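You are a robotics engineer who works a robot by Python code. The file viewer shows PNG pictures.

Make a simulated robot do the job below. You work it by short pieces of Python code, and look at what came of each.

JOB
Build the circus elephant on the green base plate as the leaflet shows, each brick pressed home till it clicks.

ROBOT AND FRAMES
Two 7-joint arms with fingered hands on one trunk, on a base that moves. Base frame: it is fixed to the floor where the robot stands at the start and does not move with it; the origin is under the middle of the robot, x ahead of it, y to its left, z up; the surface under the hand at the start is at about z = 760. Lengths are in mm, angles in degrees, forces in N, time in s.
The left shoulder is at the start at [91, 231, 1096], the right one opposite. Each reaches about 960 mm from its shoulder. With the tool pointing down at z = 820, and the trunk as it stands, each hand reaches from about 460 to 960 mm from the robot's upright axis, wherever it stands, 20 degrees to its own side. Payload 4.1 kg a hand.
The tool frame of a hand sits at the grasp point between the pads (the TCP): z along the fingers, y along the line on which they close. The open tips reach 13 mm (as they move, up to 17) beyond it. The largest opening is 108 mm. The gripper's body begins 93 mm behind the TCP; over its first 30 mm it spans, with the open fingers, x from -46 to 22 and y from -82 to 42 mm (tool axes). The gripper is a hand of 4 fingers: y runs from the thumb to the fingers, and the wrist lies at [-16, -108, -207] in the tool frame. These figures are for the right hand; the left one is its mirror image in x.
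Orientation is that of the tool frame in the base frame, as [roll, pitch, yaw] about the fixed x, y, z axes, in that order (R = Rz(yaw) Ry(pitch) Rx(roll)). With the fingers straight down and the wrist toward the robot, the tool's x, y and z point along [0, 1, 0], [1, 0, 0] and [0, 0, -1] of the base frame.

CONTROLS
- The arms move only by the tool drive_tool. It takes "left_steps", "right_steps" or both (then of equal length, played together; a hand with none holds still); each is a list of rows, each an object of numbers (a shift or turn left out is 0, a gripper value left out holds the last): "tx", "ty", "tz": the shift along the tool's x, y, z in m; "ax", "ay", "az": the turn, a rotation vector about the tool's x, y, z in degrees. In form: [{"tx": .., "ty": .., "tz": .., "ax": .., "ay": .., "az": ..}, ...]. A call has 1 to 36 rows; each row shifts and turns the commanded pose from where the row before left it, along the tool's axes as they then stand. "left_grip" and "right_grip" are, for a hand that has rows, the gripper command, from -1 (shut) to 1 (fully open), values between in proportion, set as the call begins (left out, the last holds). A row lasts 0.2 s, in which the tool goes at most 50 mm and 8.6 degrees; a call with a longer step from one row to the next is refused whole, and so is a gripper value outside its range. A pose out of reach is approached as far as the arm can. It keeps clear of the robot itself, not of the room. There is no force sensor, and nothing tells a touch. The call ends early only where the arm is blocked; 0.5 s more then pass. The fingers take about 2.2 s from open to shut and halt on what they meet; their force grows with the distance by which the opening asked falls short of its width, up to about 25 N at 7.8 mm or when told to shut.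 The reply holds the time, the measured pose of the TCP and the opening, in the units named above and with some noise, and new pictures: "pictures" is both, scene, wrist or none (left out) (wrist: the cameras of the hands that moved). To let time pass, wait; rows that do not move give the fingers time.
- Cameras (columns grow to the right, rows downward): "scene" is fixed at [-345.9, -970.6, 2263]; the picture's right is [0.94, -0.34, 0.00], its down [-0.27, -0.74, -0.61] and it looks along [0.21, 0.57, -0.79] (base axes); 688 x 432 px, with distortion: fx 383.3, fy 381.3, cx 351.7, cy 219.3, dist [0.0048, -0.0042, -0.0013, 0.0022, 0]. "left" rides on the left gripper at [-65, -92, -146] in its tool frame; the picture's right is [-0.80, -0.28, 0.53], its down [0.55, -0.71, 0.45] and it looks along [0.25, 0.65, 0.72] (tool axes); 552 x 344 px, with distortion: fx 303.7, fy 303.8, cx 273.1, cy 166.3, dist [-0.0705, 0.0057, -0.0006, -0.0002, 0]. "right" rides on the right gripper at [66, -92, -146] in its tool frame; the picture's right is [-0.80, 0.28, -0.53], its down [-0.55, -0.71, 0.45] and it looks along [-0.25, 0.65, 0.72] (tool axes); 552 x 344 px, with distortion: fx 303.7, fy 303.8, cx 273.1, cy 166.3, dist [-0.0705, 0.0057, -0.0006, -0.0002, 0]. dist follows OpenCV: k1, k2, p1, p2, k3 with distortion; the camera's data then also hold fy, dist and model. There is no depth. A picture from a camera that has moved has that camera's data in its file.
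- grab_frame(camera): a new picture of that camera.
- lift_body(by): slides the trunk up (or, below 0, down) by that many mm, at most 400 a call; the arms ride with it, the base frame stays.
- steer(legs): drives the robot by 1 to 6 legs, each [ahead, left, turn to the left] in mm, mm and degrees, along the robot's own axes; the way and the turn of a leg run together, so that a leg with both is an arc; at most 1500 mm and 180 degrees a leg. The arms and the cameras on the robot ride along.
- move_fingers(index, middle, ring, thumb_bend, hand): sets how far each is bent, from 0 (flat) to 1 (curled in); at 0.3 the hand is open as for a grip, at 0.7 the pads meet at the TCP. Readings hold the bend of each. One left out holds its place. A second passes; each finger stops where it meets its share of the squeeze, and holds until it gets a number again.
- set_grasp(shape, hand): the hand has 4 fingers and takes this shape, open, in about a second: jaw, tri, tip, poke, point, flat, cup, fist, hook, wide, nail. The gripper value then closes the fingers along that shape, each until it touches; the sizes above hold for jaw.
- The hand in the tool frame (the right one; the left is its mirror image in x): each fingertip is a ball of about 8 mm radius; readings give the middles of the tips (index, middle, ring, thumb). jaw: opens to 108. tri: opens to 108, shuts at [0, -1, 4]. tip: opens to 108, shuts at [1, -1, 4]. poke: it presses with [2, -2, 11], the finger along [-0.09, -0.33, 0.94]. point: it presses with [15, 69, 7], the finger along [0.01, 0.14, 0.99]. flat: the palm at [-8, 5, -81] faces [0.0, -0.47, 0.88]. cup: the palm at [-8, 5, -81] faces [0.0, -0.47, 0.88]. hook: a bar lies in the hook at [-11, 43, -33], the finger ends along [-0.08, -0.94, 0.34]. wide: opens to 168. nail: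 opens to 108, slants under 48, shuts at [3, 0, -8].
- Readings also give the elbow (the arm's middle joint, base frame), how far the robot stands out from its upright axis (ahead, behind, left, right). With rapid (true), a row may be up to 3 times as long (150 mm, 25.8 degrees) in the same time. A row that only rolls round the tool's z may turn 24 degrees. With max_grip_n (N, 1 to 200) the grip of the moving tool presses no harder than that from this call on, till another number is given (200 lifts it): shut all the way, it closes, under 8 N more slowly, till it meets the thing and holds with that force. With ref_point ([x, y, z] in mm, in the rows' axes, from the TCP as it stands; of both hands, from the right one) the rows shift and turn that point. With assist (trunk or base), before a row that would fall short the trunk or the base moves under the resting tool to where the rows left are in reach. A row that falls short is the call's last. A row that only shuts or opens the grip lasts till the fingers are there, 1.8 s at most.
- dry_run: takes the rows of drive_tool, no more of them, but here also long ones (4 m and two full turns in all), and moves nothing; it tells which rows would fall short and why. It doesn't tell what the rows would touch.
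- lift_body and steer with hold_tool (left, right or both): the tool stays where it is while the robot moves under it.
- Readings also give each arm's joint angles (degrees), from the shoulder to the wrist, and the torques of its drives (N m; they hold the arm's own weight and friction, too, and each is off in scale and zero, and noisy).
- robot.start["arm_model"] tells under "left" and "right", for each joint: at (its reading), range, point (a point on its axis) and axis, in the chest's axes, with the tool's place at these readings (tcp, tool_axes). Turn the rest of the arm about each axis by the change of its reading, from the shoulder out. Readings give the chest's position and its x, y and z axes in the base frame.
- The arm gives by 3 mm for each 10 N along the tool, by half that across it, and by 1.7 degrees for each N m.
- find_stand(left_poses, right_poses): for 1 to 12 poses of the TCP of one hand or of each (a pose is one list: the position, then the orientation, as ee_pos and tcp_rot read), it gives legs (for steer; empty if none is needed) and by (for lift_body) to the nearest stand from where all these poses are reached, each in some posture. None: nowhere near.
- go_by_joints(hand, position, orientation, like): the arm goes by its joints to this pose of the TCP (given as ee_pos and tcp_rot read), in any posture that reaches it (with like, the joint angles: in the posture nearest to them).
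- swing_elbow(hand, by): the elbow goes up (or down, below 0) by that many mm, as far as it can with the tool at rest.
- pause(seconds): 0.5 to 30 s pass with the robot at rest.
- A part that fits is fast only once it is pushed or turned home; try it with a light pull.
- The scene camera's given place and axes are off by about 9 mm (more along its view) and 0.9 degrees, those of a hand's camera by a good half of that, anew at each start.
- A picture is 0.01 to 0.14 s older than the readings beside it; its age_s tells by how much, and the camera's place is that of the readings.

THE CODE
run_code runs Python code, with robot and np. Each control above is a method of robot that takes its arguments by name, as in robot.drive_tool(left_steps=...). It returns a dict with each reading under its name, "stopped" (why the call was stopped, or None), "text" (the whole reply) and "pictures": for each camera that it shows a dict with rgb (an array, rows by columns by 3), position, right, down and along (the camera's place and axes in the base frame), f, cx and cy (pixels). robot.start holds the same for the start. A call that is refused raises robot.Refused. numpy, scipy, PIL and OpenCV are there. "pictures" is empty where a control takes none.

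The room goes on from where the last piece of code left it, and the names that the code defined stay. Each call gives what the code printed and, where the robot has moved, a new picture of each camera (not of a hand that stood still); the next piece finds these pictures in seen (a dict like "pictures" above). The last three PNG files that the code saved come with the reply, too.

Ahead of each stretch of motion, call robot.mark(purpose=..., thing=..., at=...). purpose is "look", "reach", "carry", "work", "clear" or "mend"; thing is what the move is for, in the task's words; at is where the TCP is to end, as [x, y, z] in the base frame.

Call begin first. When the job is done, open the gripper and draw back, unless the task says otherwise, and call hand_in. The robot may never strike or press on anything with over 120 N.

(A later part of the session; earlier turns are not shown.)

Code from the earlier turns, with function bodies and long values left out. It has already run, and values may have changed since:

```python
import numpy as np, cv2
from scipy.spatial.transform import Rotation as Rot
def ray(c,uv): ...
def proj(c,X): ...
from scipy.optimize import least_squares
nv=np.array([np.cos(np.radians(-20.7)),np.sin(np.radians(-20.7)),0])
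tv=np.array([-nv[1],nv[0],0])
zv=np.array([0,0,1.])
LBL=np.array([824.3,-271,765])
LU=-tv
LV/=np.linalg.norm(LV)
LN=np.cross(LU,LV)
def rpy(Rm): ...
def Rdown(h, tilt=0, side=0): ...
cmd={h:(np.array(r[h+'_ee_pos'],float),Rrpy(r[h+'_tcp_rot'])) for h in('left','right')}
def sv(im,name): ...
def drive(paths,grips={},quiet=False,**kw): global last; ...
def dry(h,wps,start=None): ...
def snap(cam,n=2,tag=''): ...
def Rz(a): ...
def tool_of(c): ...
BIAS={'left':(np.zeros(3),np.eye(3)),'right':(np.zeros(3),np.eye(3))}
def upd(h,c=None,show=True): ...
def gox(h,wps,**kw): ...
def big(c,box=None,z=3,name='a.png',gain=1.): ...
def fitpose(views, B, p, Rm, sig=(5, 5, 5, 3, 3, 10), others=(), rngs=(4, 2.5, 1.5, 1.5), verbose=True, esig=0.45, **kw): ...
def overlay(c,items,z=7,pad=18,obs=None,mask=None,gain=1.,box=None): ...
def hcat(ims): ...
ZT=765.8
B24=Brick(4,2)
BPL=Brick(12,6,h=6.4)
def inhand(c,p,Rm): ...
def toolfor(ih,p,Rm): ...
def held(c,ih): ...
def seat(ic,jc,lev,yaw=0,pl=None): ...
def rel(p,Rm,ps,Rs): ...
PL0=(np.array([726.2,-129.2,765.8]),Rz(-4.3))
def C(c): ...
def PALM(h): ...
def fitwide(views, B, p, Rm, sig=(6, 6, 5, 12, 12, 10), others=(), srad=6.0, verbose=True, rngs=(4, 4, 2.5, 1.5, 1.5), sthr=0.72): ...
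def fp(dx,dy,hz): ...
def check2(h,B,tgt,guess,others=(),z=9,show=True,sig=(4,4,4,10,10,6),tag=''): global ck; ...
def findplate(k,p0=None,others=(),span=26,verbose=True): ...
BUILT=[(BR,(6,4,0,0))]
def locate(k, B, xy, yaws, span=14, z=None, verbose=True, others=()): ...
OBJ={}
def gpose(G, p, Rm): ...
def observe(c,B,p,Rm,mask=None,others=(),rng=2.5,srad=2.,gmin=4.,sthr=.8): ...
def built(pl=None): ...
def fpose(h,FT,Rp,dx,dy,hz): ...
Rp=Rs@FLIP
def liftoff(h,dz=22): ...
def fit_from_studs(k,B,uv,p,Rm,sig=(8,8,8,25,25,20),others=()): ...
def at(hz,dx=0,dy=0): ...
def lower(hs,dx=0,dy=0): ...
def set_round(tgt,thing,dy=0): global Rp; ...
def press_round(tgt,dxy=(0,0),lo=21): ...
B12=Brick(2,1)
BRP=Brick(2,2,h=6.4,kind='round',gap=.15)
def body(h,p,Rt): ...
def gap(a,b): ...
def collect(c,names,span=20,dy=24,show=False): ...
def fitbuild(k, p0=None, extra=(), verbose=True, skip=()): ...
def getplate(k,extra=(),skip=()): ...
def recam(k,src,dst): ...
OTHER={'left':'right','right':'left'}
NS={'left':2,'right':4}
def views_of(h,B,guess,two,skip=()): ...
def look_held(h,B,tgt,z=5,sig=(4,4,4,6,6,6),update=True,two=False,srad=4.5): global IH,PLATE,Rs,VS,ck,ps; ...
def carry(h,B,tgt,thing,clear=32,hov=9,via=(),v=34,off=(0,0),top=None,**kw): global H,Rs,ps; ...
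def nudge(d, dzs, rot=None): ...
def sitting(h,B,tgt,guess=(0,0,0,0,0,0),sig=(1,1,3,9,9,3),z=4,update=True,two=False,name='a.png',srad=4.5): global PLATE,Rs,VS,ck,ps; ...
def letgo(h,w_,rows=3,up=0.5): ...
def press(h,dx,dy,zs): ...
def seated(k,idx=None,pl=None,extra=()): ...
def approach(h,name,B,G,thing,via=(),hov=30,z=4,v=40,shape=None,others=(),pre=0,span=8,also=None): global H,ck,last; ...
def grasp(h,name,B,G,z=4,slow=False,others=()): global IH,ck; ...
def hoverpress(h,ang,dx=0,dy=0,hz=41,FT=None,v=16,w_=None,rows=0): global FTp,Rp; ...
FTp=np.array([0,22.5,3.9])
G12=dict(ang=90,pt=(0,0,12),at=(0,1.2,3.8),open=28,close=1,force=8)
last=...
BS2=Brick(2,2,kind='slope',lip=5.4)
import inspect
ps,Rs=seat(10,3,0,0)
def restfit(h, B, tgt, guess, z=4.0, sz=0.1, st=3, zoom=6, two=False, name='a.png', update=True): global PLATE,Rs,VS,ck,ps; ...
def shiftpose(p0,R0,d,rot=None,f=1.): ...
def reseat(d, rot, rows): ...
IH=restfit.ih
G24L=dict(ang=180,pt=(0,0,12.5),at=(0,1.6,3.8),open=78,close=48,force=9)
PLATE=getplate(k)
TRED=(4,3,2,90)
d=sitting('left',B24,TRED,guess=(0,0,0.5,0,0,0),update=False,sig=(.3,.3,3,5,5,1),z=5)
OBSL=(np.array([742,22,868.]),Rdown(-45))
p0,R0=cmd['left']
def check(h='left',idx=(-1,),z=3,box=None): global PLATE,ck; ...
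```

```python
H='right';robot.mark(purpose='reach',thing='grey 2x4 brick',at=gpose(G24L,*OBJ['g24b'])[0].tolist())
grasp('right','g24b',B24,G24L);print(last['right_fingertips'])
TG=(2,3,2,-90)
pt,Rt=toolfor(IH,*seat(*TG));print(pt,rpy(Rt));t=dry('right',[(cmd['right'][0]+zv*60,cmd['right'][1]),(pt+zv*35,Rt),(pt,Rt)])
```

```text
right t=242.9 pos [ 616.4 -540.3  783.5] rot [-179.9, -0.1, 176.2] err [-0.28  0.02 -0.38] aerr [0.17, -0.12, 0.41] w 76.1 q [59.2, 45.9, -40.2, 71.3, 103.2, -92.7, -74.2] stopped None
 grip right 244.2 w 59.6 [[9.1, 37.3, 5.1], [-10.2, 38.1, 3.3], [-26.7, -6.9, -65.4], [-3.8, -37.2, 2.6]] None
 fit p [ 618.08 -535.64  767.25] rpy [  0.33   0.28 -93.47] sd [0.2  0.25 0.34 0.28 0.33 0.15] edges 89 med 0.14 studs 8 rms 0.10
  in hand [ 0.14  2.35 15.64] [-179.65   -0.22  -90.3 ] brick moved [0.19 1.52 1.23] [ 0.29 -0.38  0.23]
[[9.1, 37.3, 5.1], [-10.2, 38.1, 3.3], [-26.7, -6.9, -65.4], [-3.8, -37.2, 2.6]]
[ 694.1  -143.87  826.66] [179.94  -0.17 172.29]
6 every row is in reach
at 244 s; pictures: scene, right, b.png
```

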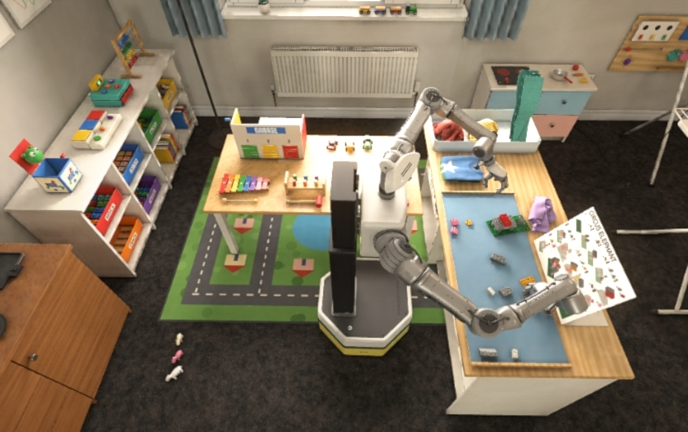

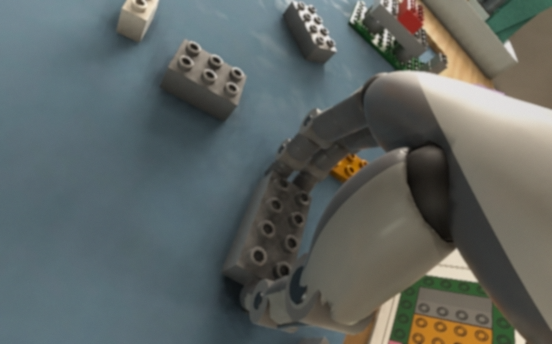

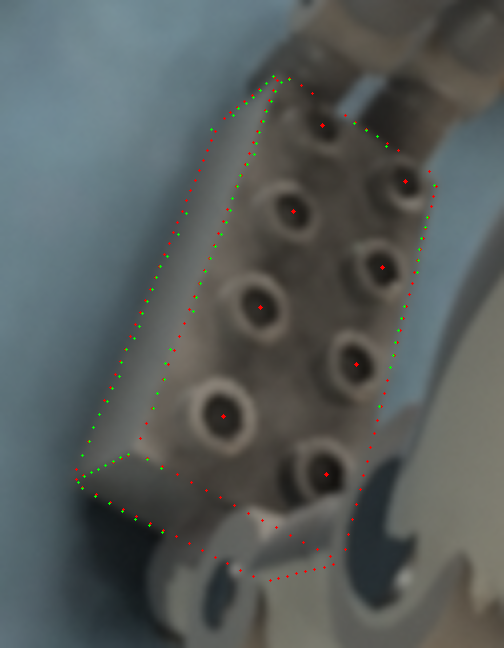

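```python
d=carry('right',B24,TG,'grey 2x4 brick',clear=55,hov=10,top=20,off=(-4,0),two=True,z=4)
```

```text
right t=248.1 pos [ 685.8 -143.   836.3] rot [-179.7, -0.5, 172.1] err [-3.08  2.3  -1.63] aerr [0.01, 0.17, 0.25] w 58.8 q [71.7, 17.5, -51.8, 83.4, 88.3, -75.9, -30.7] stopped None
 plate[right] [ 756.03 -148.46  765.43] [ 0.17 -0.21 -6.77] studs 10 rms 0.21
 plate[left] [ 757.75 -150.01  766.56] [ 0.04 -0.2  -7.25] studs 28 rms 0.12
 fit p [ 684.86 -140.83  819.87] rpy [ -1.72  -0.21 -98.11] sd [0.05 0.06 0.06 0.18 0.23 0.1 ] edges 163 med 0.21 studs 11 rms 0.30
  in hand [ 0.1   1.65 15.68] [178.74  -0.   -89.85] w 58.8 give [-5.26  0.93 -1.09]
  off seat [ 0.65 -7.37  9.91] turn [-1.93 -0.36 -1.34]
at 248 s; pictures: scene, right, a.png
```

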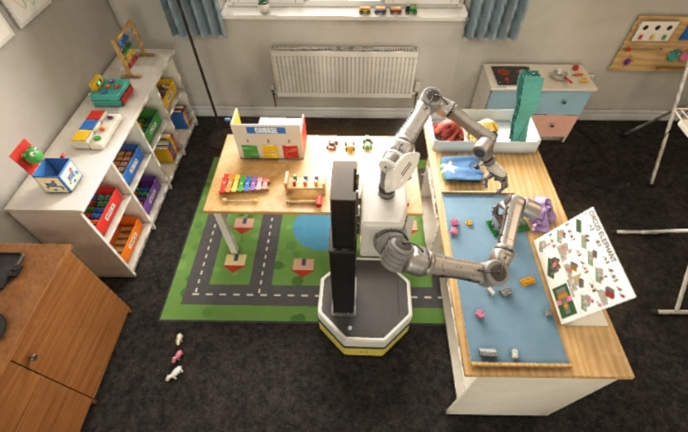

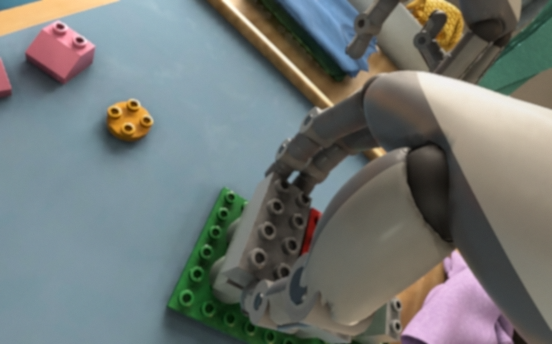

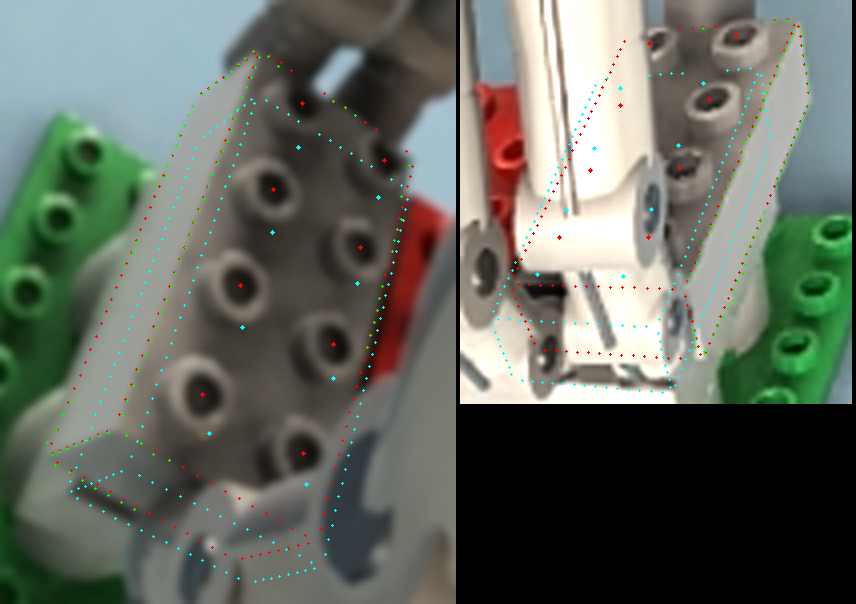

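```python
def joint(ks,B,tgt,p,Rm,pl0=None,sig=(4,4,4,6,6,6),verbose=True,srad=4.,rngs=(3,2,1.5),skip=True):
    # ks: cameras; (p,Rm): the brick as the first camera's frame has it. The plate may lie a little differently in each camera's frame.
    sk=(tgt,) if skip else ();pls=[];SS=[];use=[]
    for i,k in enumerate(ks):
        pl=getplate(k,extra=[(B,p,Rm)],skip=sk) if verbose else fitbuild(k,extra=[(B,p,Rm)],skip=sk,verbose=False)
        if i==0 or fitbuild.n>=6: pls.append(pl);SS.append(fitbuild.S);use.append(k)
    ks=use;n=len(ks);a0=pls[0][1].T@(p-pls[0][0]);A0=pls[0][1].T@Rm;ctr=np.array([0,0,B.h/2]);x=np.zeros(6*n+6)
    rv=lambda v:Rot.from_rotvec(np.radians(v)).as_matrix();rb=lambda r,k:np.sign(r)*k*np.sqrt(np.log1p((r/k)**2))
    def poses(x):
        A=rv(x[3:6])@A0;a=a0+A0@ctr+x[:3]-A@ctr;P=[(pls[i][0]+x[6+6*i:9+6*i],rv(x[9+6*i:12+6*i])@pls[i][1]) for i in range(n)]
        return P,[(q+Q@a,Q@A) for q,Q in P]
    for it,rng in enumerate(rngs):
        P,W=poses(x);obs=[observe(k,B,*W[i],None,[(b_,*seat(*t,pl=P[i])) for b_,t in BUILT if t!=tgt],rng,srad=srad if it==0 else 1.5) for i,k in enumerate(ks)]
        def f(x,parts=False):
            P,W=poses(x);r=[x[:6]/np.array(sig,float)];rs=[]
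            for i,k in enumerate(ks):
                kk=1 if k['name']=='left' else 1.5;eo,so=obs[i];w=1 if it else 3
                if SS[i] is not None: r.append(rb((proj(k,SS[i][0]@P[i][1].T+P[i][0])-SS[i][1]).ravel()/(.14*kk),2.))
                if eo is not None and len(eo[0]): r.append(rb(((proj(k,eo[0]@W[i][1].T+W[i][0])-eo[1])*eo[2]).sum(1)*eo[3]/(.55*kk*w),1.))
                if len(so[0]): s_=(proj(k,so[0]@W[i][1].T+W[i][0])-so[1]).ravel();rs+=list(s_);r.append(rb(s_/(.13*kk*w),2.5))
                r.append(np.r_[x[6+6*i:9+6*i]/2.,P[i][1][2,:2]/np.radians(.25),x[11+6*i]/1.])
            if n>1: r.append([(rpy(P[0][1])[2]-rpy(P[1][1])[2])/.4])
            return rs if parts else np.concatenate(r)
        s=least_squares(f,x);x=s.x
    P,W=poses(x);sd=np.sqrt(np.diag(np.linalg.inv(s.jac.T@s.jac)))[:6];rs=f(x,True);joint.obs=obs;joint.P=P;joint.W=W;joint.ks=ks
    if verbose: print('  joint: sd',sd,'studs',[len(o[1][0]) for o in obs],'edges',[0 if o[0] is None else len(o[0][0]) for o in obs],'rms %.2f'%(np.sqrt(np.mean(np.square(rs))) if rs else 0))
    return W[0],P[0]
def look2(h,B,tgt,z=5,sig=(4,4,4,6,6,6),update=True,guess=None,two=True,name='a.png',srad=4.,pad=12):
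    # guess None: the brick is in the hand; else six numbers against the seat
    global IH,ck,PLATE,ps,Rs,KS
    c=snap(h,NS[h],tag='v');ks=[C(c)];look2.c=c
    if two: k2=C(snap(OTHER[h],NS[OTHER[h]],tag='side'));k2['also']=[ks[0]];ks.append(k2)
    KS=ks;ck=ks[0];b=BIAS[h];upd(h,c,False);give=BIAS[h][0]-b[0]
    if not update: BIAS[h]=b
    if guess is None: p,Rm=held(c,IH)
    else:
        pl=fitbuild(ks[0],extra=[(B,*seat(*tgt))],skip=(tgt,),verbose=False)
        if fitbuild.n<8: pl=getplate(ks[0],extra=[(B,*seat(*tgt))],skip=(tgt,))
        p,Rm=seat(*tgt,pl=pl);p,Rm=p+Rm@np.array(guess[:3],float),Rm@Rot.from_rotvec(np.radians(guess[3:])).as_matrix()
    (ph,Rh),pl=joint(ks,B,tgt,p,Rm,sig=sig,srad=srad);sp,sR=seat(*tgt,pl=pl);d=rel(ph,Rh,sp,sR)
    ih=inhand(c,ph,Rh);pt,Rt=tool_of(c);ft=np.array(last[h+'_fingertips'])
    if guess is None: IH=ih;print('  in hand',IH[0],rpy(IH[1]))
    print('  tips on seat',[t for t,f in zip(((ft@Rt.T+pt-sp)@sR).round(1).tolist(),ft) if f[2]>-30],'w',last[h+'_width'],'give',give)
    if update: PLATE=pl;ps,Rs=seat(*tgt)
    if name: sv(hcat([overlay(k,[(B,*W),(B,*seat(*tgt,pl=P))],z=z,obs=o,gain=1.15,pad=pad) for k,W,P,o in zip(joint.ks,joint.W,joint.P,joint.obs)]),name)
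    return d
d=look2('right',B24,TG,z=4)
```

```text
plate[right] [ 756.02 -148.48  765.42] [ 0.12 -0.21 -6.78] studs 10 rms 0.21
 plate[left] [ 757.75 -150.01  766.56] [ 0.03 -0.2  -7.25] studs 28 rms 0.12
  joint: sd [0.09 0.14 0.15 0.22 0.25 0.12] studs [8, 3] edges [86, 65] rms 0.17
  off seat [ 0.72 -7.55  9.77] turn [-1.64 -0.05 -1.15]
  in hand [ 0.04  1.65 15.59] [178.64  -0.07 -90.03]
  tips on seat [[-35.5, -15.5, 21.7], [-35.3, 2.3, 19.8], [39.6, -4.4, 22.8]] w 58.8 give [0. 0. 0.]
at 248 s; pictures: a.png
```

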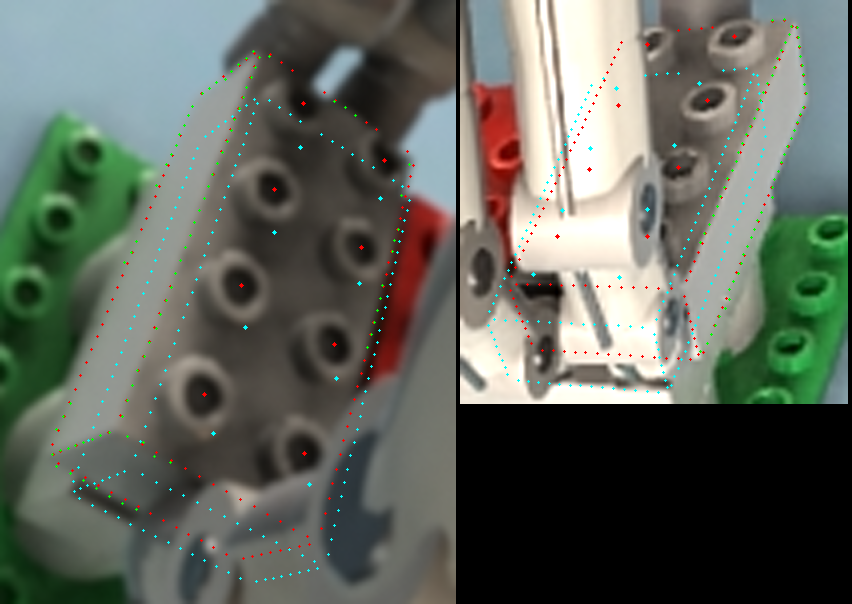

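```python
drive({'right':[at(z,0,dy) for z,dy in[(9,-4),(7.5,-1.5),(6,-0.6),(4.6,-0.4)]]})
d=look2('right',B24,TG,z=4,update=False)
```

```text
right t=250.2 pos [ 692.  -144.2  830.6] rot [-179.9, 1.4, 173.1] err [-3.61  1.2  -2.13] aerr [0.11, -0.11, 0.1] w 58.8 q [71.5, 17.1, -52.0, 82.6, 87.4, -74.9, -33.3] stopped None
 plate[right] [ 757.88 -147.82  766.94] [-0.29 -0.03 -6.65] studs 10 rms 0.25
 plate[left] [ 757.64 -149.9   766.62] [ 0.05 -0.17 -7.25] studs 28 rms 0.13
  joint: sd [0.07 0.1  0.12 0.2  0.19 0.11] studs [8, 3] edges [105, 73] rms 0.19
  off seat [0.79 0.44 5.32] turn [0.2  0.44 0.19]
  in hand [ 0.45  1.29 15.09] [178.69  -0.09 -90.23]
  tips on seat [[-35.8, -9.5, 15.9], [-35.9, 10.1, 16.8], [39.4, 4.3, 17.7]] w 58.8 give [2.98 0.25 1.84]
at 250 s; pictures: scene, right, a.png
```

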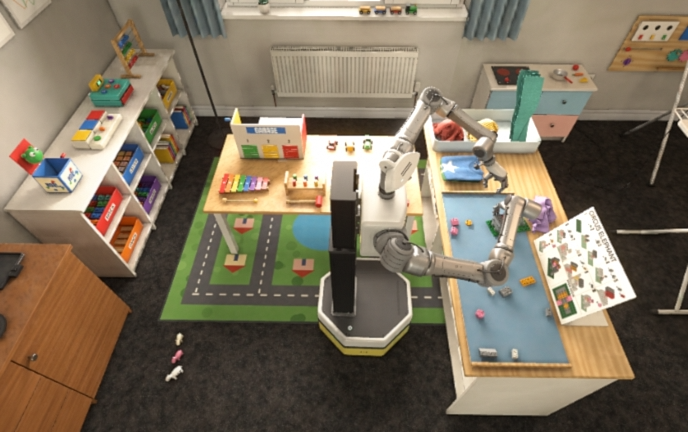

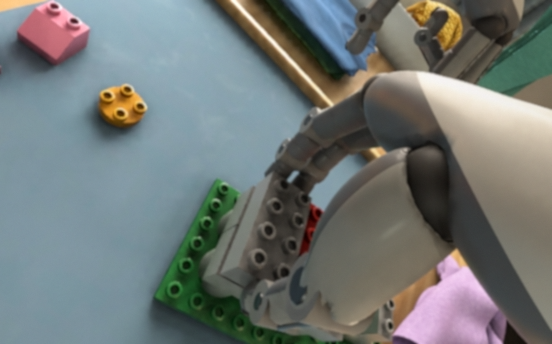

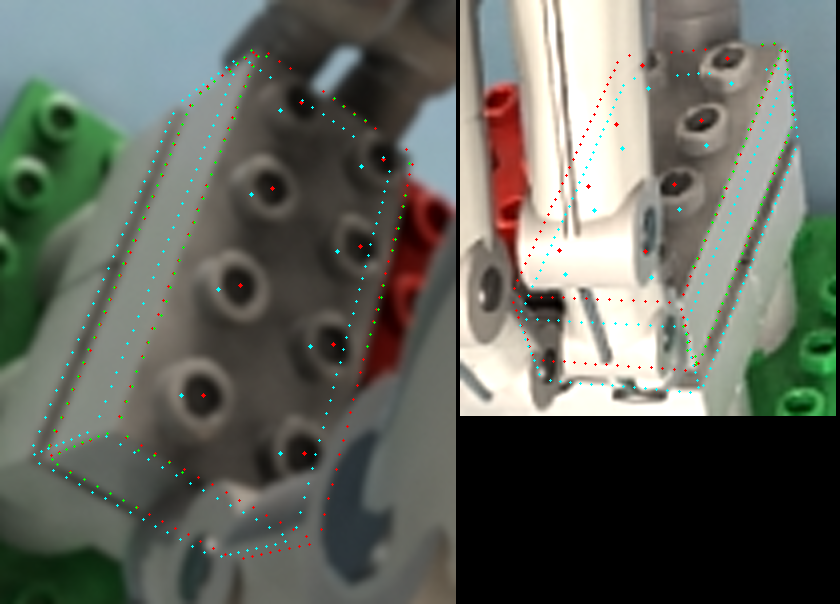

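```python
reseat((0.75,0.4),None,[(1,-0.3),(1,-1.8),(1,-2.8)])
d=look2('right',B24,TG,z=4,update=False)
if np.abs(d[0][:2]).max()<0.9:
    upd('right',look2.c,False);PLATE=joint.P[0];ps,Rs=seat(*TG)
    letgo('right',74,rows=3,up=1.0)
    robot.mark(purpose='work',thing='grey 2x4 brick: press home',at=(ps+zv*30).tolist())
    hoverpress('right',180,dx=0,dy=0,hz=40,FT=(0,74/2+7.5,4))
    d=look2('right',B24,TG,guess=(0,0,3.3,0,0,0),z=4,name='b.png')
```

```text
right t=251.3 pos [ 692.9 -143.7  829.6] rot [-179.9, 1.6, 173.2] err [-2.41  0.91 -0.33] aerr [0.08, -0.31, 0.2] w 58.7 q [71.3, 17.1, -52.1, 82.7, 87.2, -74.7, -33.2] stopped None
 plate[right] [ 758.35 -146.71  766.13] [-0.04  0.12 -6.67] studs 10 rms 0.11
 plate[left] [ 757.48 -149.82  766.69] [-0.04 -0.2  -7.35] studs 28 rms 0.12
  joint: sd [0.08 0.12 0.13 0.21 0.19 0.1 ] studs [8, 3] edges [102, 79] rms 0.15
  off seat [-0.32  0.05  4.19] turn [1.05 0.26 0.23]
  in hand [-0.2   1.86 15.29] [179.34  -0.13 -90.27]
  tips on seat [[-36.4, -9.2, 15.0], [-36.5, 9.0, 15.7], [38.8, 3.2, 16.9]] w 58.7 give [2.84 0.95 3.14]
right t=254.4 pos [ 689.6 -187.8  852.9] rot [-179.6, -0.3, 173.1] err [-1.38 -0.5  -1.6 ] aerr [-0.07, -0.11, 0.06] w 75.0 q [71.9, 21.0, -49.1, 82.8, 91.5, -79.1, -35.0] stopped None
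 plate[right] [ 756.32 -148.9   766.68] [-0.29  0.08 -6.67] studs 14 rms 0.30
 plate[left] [ 757.38 -149.72  766.85] [ 0.05 -0.13 -7.36] studs 33 rms 0.11
  joint: sd [0.06 0.11 0.11 0.2  0.22 0.12] studs [4, 3] edges [126, 125] rms 0.28
  off seat [0.04 0.17 3.52] turn [0.63 0.02 0.17]
  tips on seat [[0.8, -6.5, 37.9], [0.5, 10.3, 37.6], [89.9, 7.6, 38.3]] w 75.0 give [ 0.1 -2.2 -2.1]
at 254 s; pictures: scene, right, a.png, b.png
```

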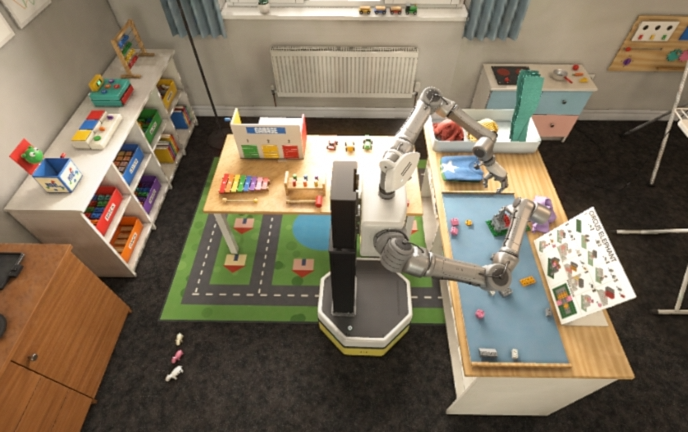

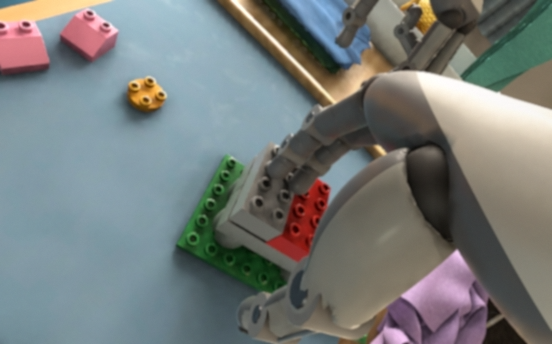

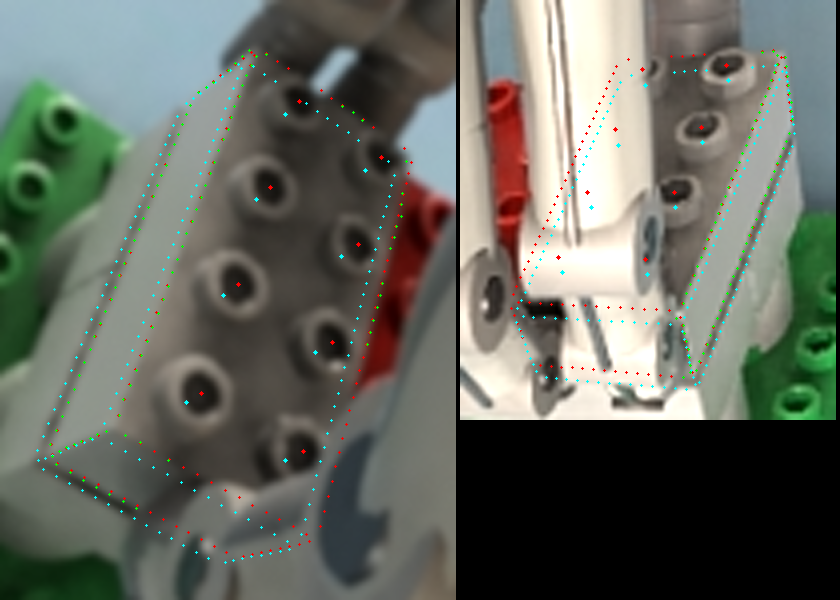

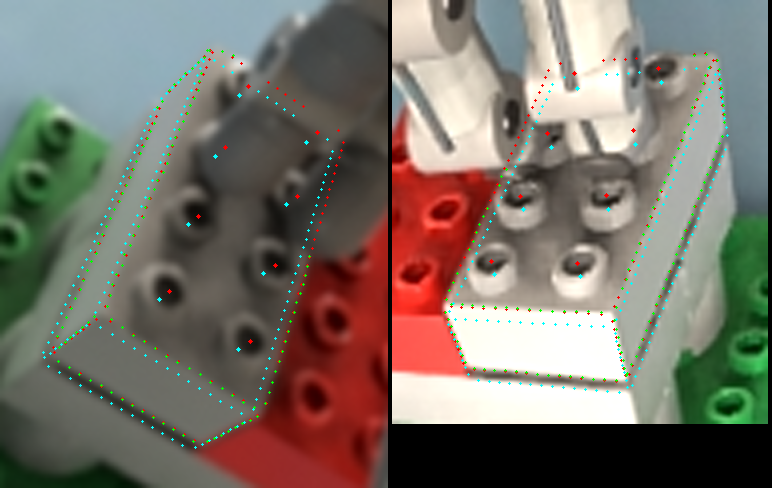

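```python
press('right',-1,-1,[36,33,30,27,23,19,15,12.5,12.5])
d=look2('right',B24,TG,guess=(0,0,0.3,0,0,0),z=5,update=False,sig=(1,1,3,4,4,2))
```

```text
right t=256.4 pos [ 685.8 -183.8  844.1] rot [177.1, 0.2, 173.2] err [-2.21  2.02 14.67] aerr [2.99, -0.75, 0.07] w 74.4 q [69.5, 21.2, -48.1, 83.7, 91.6, -77.1, -36.5] stopped None
 plate[right] [ 757.72 -147.71  766.29] [-0.33 -0.   -6.73] studs 11 rms 0.20
 plate[left] [ 757.4  -150.41  767.15] [-0.09 -0.21 -7.42] studs 31 rms 0.13
  joint: sd [0.08 0.14 0.11 0.27 0.27 0.13] studs [4, 2] edges [96, 98] rms 0.20
  off seat [-0.43 -0.14  0.75] turn [1.39 0.14 0.37]
  tips on seat [[-0.9, -10.6, 32.3], [-0.3, 8.2, 31.6], [88.1, 3.8, 28.2]] w 74.4 give [-0.06  1.47 16.99]
at 256 s; pictures: scene, right, a.png
```

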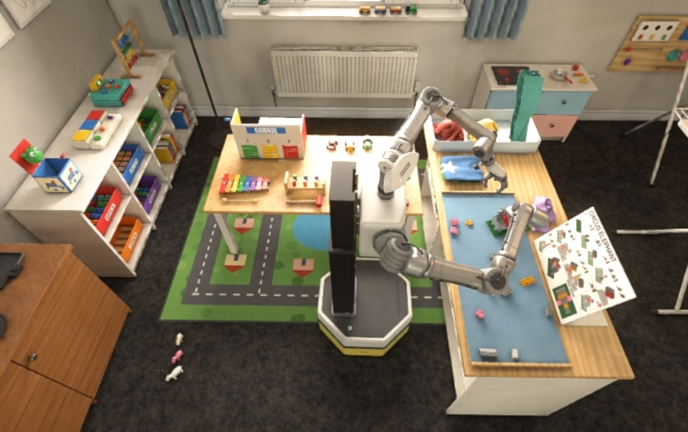

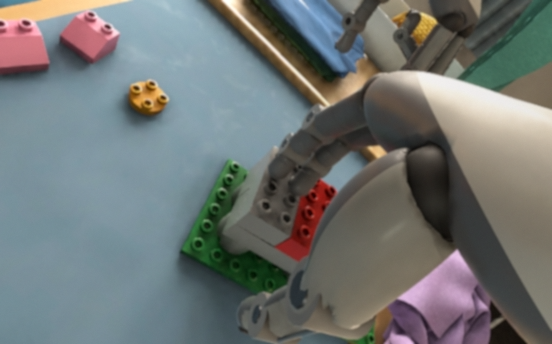

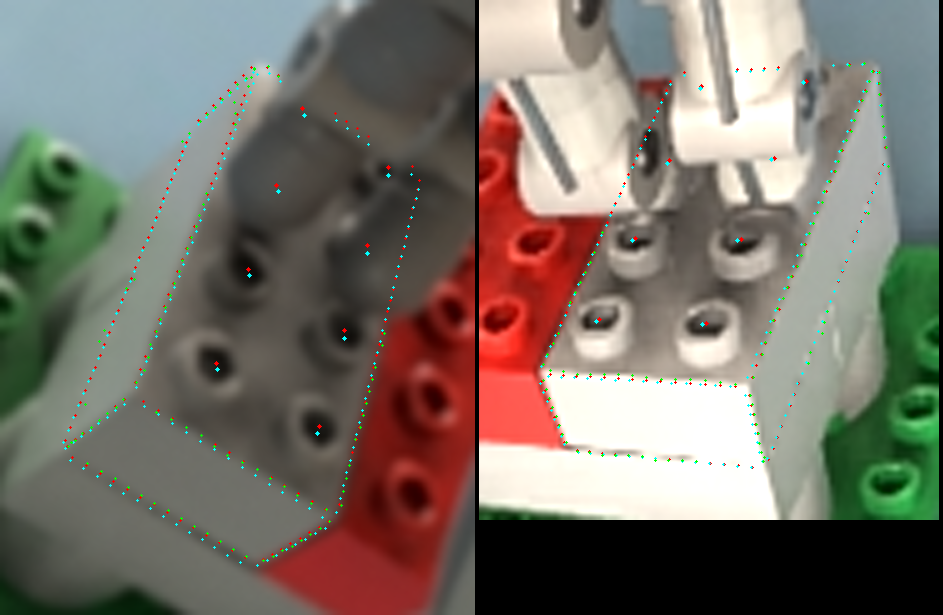

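```python
drive({'right':[fpose('right',FTp,Rp,-1,y,z) for y,z in[(0,11.5),(1,10.3),(1.5,9.8),(1.5,9.8)]]})
d=look2('right',B24,TG,guess=(0,0,0.1,0,0,0),z=5,update=False,sig=(1,1,3,4,4,2))
```

```text
right t=257.7 pos [ 687.6 -184.8  844.9] rot [176.4, -0.1, 173.3] err [-2.89  1.33 18.18] aerr [3.72, -0.53, 0.16] w 76.6 q [69.5, 20.9, -47.7, 82.5, 92.3, -77.2, -37.6] stopped None
 plate[right] [ 757.36 -147.15  766.08] [-0.45  0.04 -6.69] studs 12 rms 0.33
 plate[left] [ 757.33 -150.19  767.22] [-0.09 -0.18 -7.44] studs 33 rms 0.14
  joint: sd [0.08 0.15 0.11 0.29 0.27 0.14] studs [4, 2] edges [99, 92] rms 0.21
  off seat [-0.19 -0.12  0.31] turn [-0.06 -0.21  0.27]
  tips on seat [[-1.4, -9.7, 31.6], [-1.3, 9.0, 31.9], [88.5, 5.7, 26.9]] w 76.6 give [-0.89  1.8  18.93]
at 258 s; pictures: scene, a.png
```

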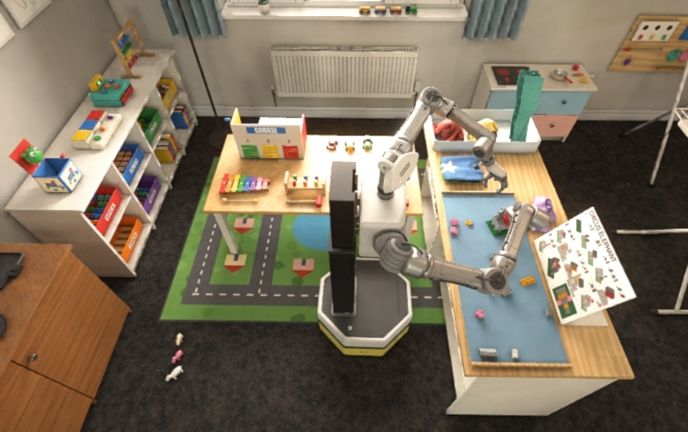

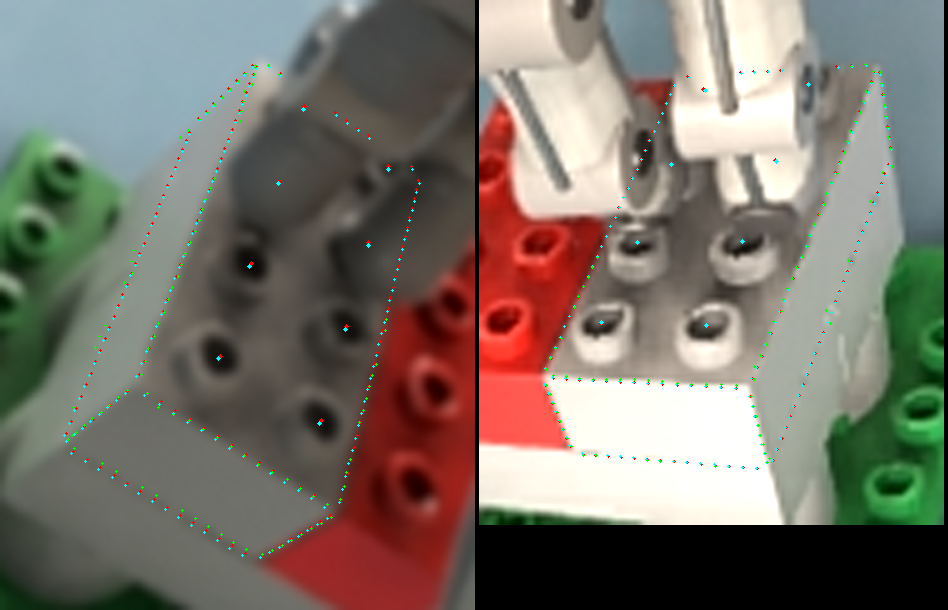

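```python
robot.mark(purpose='clear',thing='grey 2x4 brick',at=(cmd['right'][0]+zv*45).tolist())
drive({'right':[fpose('right',FTp,Rp,x,0,z) for x,z in[(-1,14),(-1,19),(-1,24),(-1,28),(-1,32),(0,38),(3,50)]]},quiet=True)
BUILT.append((B24,TG))
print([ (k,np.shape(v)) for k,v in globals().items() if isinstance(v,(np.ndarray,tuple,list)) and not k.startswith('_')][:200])
check('left')
```

```text
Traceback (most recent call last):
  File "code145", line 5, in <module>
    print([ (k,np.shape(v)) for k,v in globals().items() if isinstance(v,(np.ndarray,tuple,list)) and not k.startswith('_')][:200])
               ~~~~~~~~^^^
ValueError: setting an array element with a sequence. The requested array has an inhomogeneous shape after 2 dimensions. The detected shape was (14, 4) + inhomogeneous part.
at 260 s; pictures: scene, right
```

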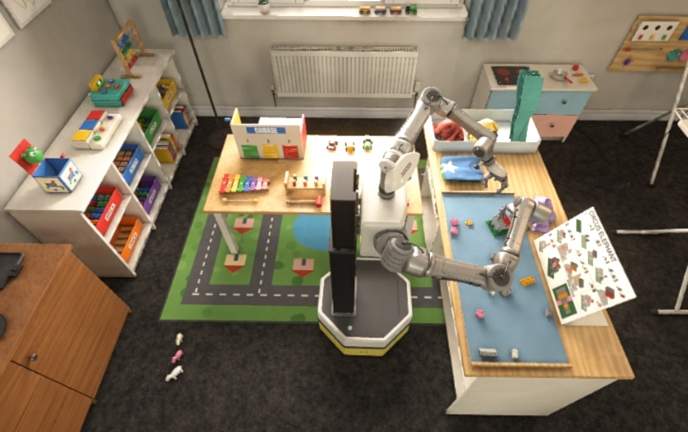

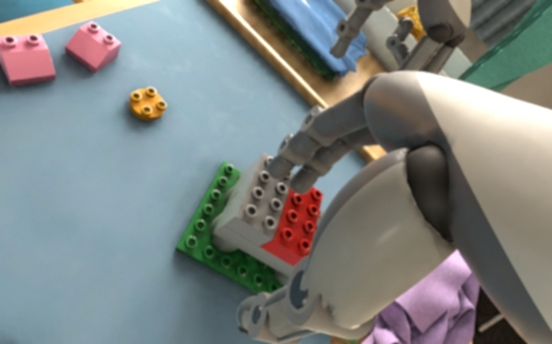

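```python
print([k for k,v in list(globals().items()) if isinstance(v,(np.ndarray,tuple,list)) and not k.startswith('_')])
check('left')
cpk=snap('right',NS['right'],tag='pinks');kpk=C(cpk)
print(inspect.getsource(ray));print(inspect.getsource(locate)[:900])
sv(big(kpk,[0,5,190,135],8,None,1.1),'b.png')
```

```text
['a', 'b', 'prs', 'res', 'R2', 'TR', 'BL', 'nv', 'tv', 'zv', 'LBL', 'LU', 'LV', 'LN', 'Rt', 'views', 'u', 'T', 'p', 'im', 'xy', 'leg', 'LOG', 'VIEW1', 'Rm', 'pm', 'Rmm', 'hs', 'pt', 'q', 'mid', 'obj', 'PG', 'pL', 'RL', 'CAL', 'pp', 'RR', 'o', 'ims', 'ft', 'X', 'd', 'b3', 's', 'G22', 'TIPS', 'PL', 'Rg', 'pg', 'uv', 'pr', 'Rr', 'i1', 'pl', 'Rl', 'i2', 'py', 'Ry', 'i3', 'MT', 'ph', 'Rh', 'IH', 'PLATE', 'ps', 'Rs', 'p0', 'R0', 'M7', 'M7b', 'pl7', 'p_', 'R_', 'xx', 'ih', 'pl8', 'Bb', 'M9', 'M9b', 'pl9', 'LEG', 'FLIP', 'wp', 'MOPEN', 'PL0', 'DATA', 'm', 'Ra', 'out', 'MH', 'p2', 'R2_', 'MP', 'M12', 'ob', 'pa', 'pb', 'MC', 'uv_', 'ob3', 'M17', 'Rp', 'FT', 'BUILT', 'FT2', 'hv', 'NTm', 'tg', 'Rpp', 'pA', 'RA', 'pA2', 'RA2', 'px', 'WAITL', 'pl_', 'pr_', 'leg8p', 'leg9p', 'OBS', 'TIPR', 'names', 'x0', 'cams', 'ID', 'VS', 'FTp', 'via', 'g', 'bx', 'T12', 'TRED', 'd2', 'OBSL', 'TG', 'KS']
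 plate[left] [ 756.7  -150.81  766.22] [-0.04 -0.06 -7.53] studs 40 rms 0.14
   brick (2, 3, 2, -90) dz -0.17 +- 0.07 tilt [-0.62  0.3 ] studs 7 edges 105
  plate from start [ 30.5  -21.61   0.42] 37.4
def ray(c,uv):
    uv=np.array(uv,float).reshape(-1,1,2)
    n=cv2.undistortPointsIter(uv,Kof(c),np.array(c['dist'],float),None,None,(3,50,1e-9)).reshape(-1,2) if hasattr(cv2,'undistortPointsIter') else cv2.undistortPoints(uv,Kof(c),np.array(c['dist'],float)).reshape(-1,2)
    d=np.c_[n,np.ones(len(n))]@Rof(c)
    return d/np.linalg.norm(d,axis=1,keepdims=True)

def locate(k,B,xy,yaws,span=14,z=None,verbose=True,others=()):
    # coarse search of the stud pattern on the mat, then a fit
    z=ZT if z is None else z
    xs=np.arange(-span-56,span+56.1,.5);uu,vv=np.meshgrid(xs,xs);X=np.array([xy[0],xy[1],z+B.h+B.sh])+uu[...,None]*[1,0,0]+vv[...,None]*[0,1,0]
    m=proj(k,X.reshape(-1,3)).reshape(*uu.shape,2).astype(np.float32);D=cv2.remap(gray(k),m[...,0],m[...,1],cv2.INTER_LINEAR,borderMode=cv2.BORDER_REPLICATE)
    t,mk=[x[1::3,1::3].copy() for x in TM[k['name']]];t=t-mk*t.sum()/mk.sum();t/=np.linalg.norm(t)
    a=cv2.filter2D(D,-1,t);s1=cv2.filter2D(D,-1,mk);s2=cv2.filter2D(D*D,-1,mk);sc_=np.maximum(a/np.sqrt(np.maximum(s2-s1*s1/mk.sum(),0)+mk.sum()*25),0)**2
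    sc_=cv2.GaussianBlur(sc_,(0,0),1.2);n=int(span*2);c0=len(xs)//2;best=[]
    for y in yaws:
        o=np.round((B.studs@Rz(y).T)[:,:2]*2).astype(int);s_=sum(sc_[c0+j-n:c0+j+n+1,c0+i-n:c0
at 260 s; pictures: a.png, b.png
```

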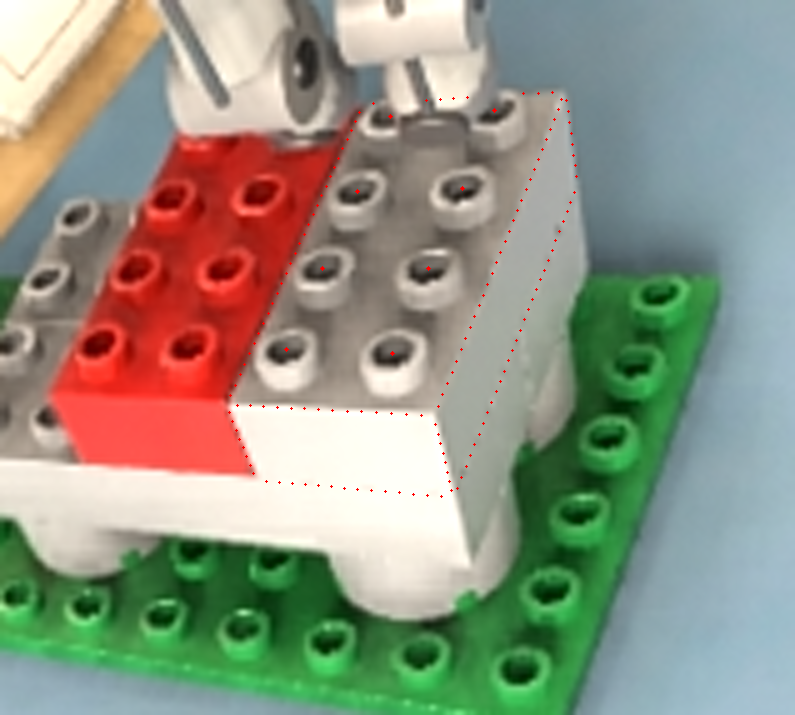

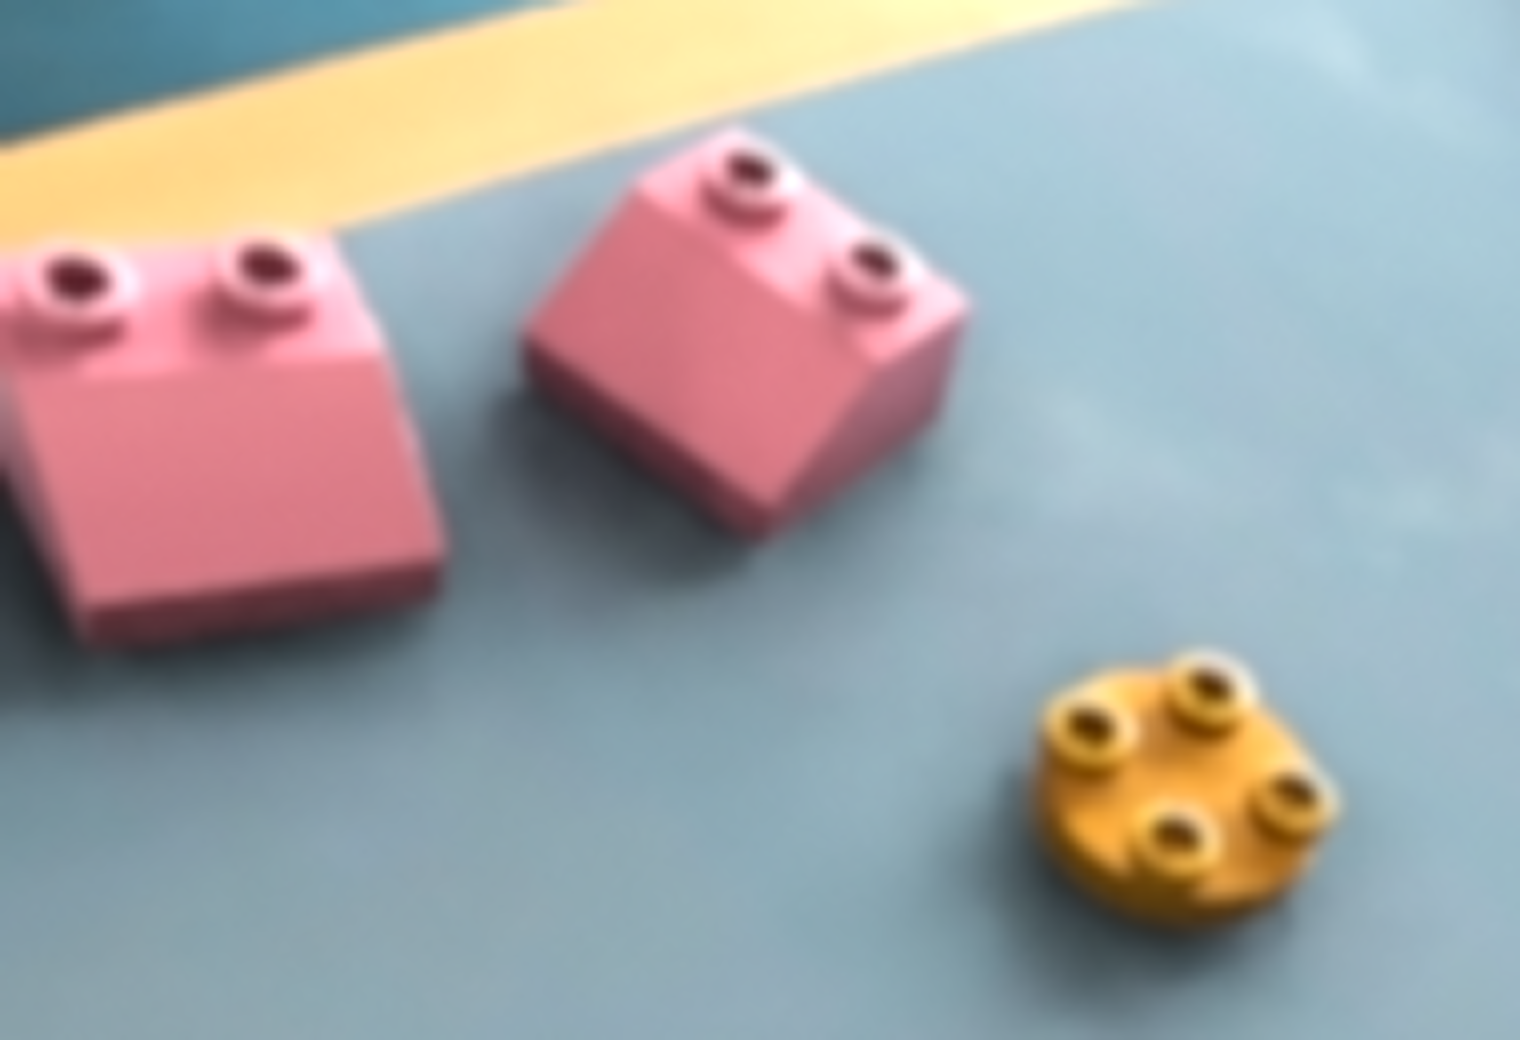

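```python
def onplane(k,uv,z):
    d=ray(k,uv);return k['position']+d*((z-k['position'][2])/d[:,2])[:,None]
for nm,uv in dict(pkA=[(75,278),(268,266)],pkB=[(750,172),(875,264)]).items():
    X=onplane(kpk,np.array(uv)/8-.5+[0,5],ZT+23.2);e=X[1]-X[0];yaw=np.degrees(np.arctan2(e[1],e[0]))-90
    p=X.mean(0)+Rz(yaw)@np.array([8,0,-23.2])
    OBJ[nm]=fitpose([(kpk,None)],BS2,p,Rz(yaw),sig=(3,3,.3,.2,.2,5),rngs=(3,2,1.5));print(nm,np.linalg.norm(e),OBJ[nm][0]@nv,OBJ[nm][0]@tv,rpy(OBJ[nm][1]))
OBJ['yr']=locate(kpk,BRP,(582.8,-72.8),np.arange(-40,-19,2.))
sv(overlay(kpk,[(BS2,*OBJ['pkA']),(BS2,*OBJ['pkB']),(BRP,*OBJ['yr'])],z=8,box=[0,5,190,135]),'a.png')
print('leaflet',LBL,LU,LV,LN,LBL@nv,LBL@tv, LV@nv,LU@nv)
print(OBJ['g12b'][0],(OBJ['g12b'][0]-LBL)@LN)
```

```text
fit p [487.17 -96.67 765.8 ] rpy [  0.04   0.01 -38.52] sd [0.19 0.23 0.28 0.2  0.2  0.45] edges 72 med 0.32 studs 2 rms 0.10
pkA 16.16856087024319 489.88992075895527 81.77363828293699 [  0.04   0.01 -38.52]
 fit p [515.71 -48.61 765.76] rpy [ -0.07  -0.02 -98.65] sd [0.14 0.3  0.28 0.2  0.19 0.43] edges 96 med 0.17 studs 2 rms 0.11
pkB 16.256331963431116 499.59662762334455 136.8193860047764 [ -0.07  -0.02 -98.65]
 coarse 0.56 581.3 -72.3 -30.0
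 fit p [581.06 -71.87 765.39] rpy [  0.01   0.02 -29.39] sd [0.11 0.5  0.6  0.19 0.19 0.46] edges 52 med 0.19 studs 4 rms 0.05
leaflet [ 824.3 -271.   765. ] [-0.35 -0.94 -0.  ] [ 0.48 -0.18  0.86] [-0.81  0.3   0.51] 866.8781972772383 37.8639813723476 0.5080490273030388 4.640406800537885e-18
[ 657.76 -599.8   765.8 ] 34.48987134317098
at 260 s; pictures: a.png
```

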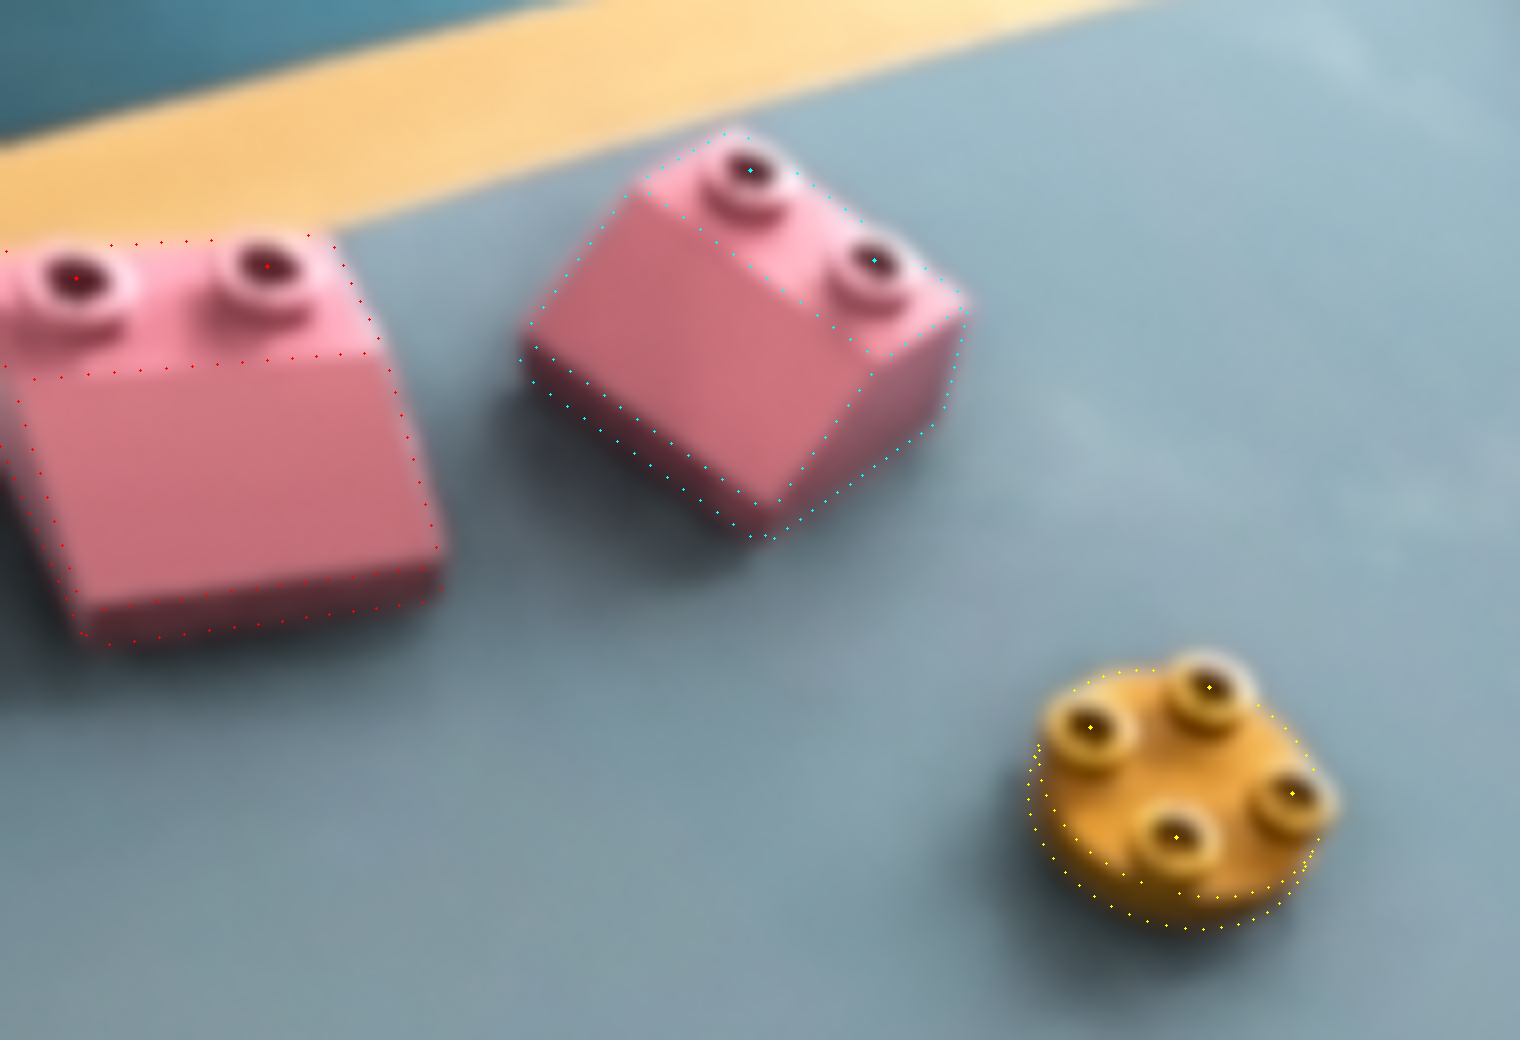

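```python
G12b=dict(G12,ang=-90,at=(0,0.2,3.8),open=27)
pg,Rg=gpose(G12b,*OBJ['g12b']);print(pg,rpy(Rg))
via=[(pg+zv*70-nv*25+tv*30,Rdown(-18))]
dry('right',via+[(pg+zv*38,Rg),(pg,Rg)])
approach('right','g12b',B12,G12b,'grey 1x2 brick (trunk)',via=via,hov=38,span=8,z=7)
```

```text
[ 657.58 -599.7   781.6 ] [180.     0.    59.82]
7 every row is in reach
right t=264.2 pos [ 659.4 -598.9  820.9] rot [179.9, 0.1, 60.0] err [ 0.76  2.42 -0.04] aerr [-0.04, -0.07, 0.36] w 27.3 q [50.1, 49.9, -42.7, 97.6, 38.6, -80.6, 56.4] stopped None
 coarse 0.3 656.7568904274963 -600.7955949807566 55.818913497492744
 fit p [ 657.09 -601.15  765.98] rpy [ 0.1  -0.01 60.81] sd [0.18 0.33 0.63 0.19 0.19 0.61] edges 60 med 0.16 studs 1 rms 0.10
  moved from guess [-0.67 -1.35  0.18] 1.0
at 264 s; pictures: scene, right, a.png
```

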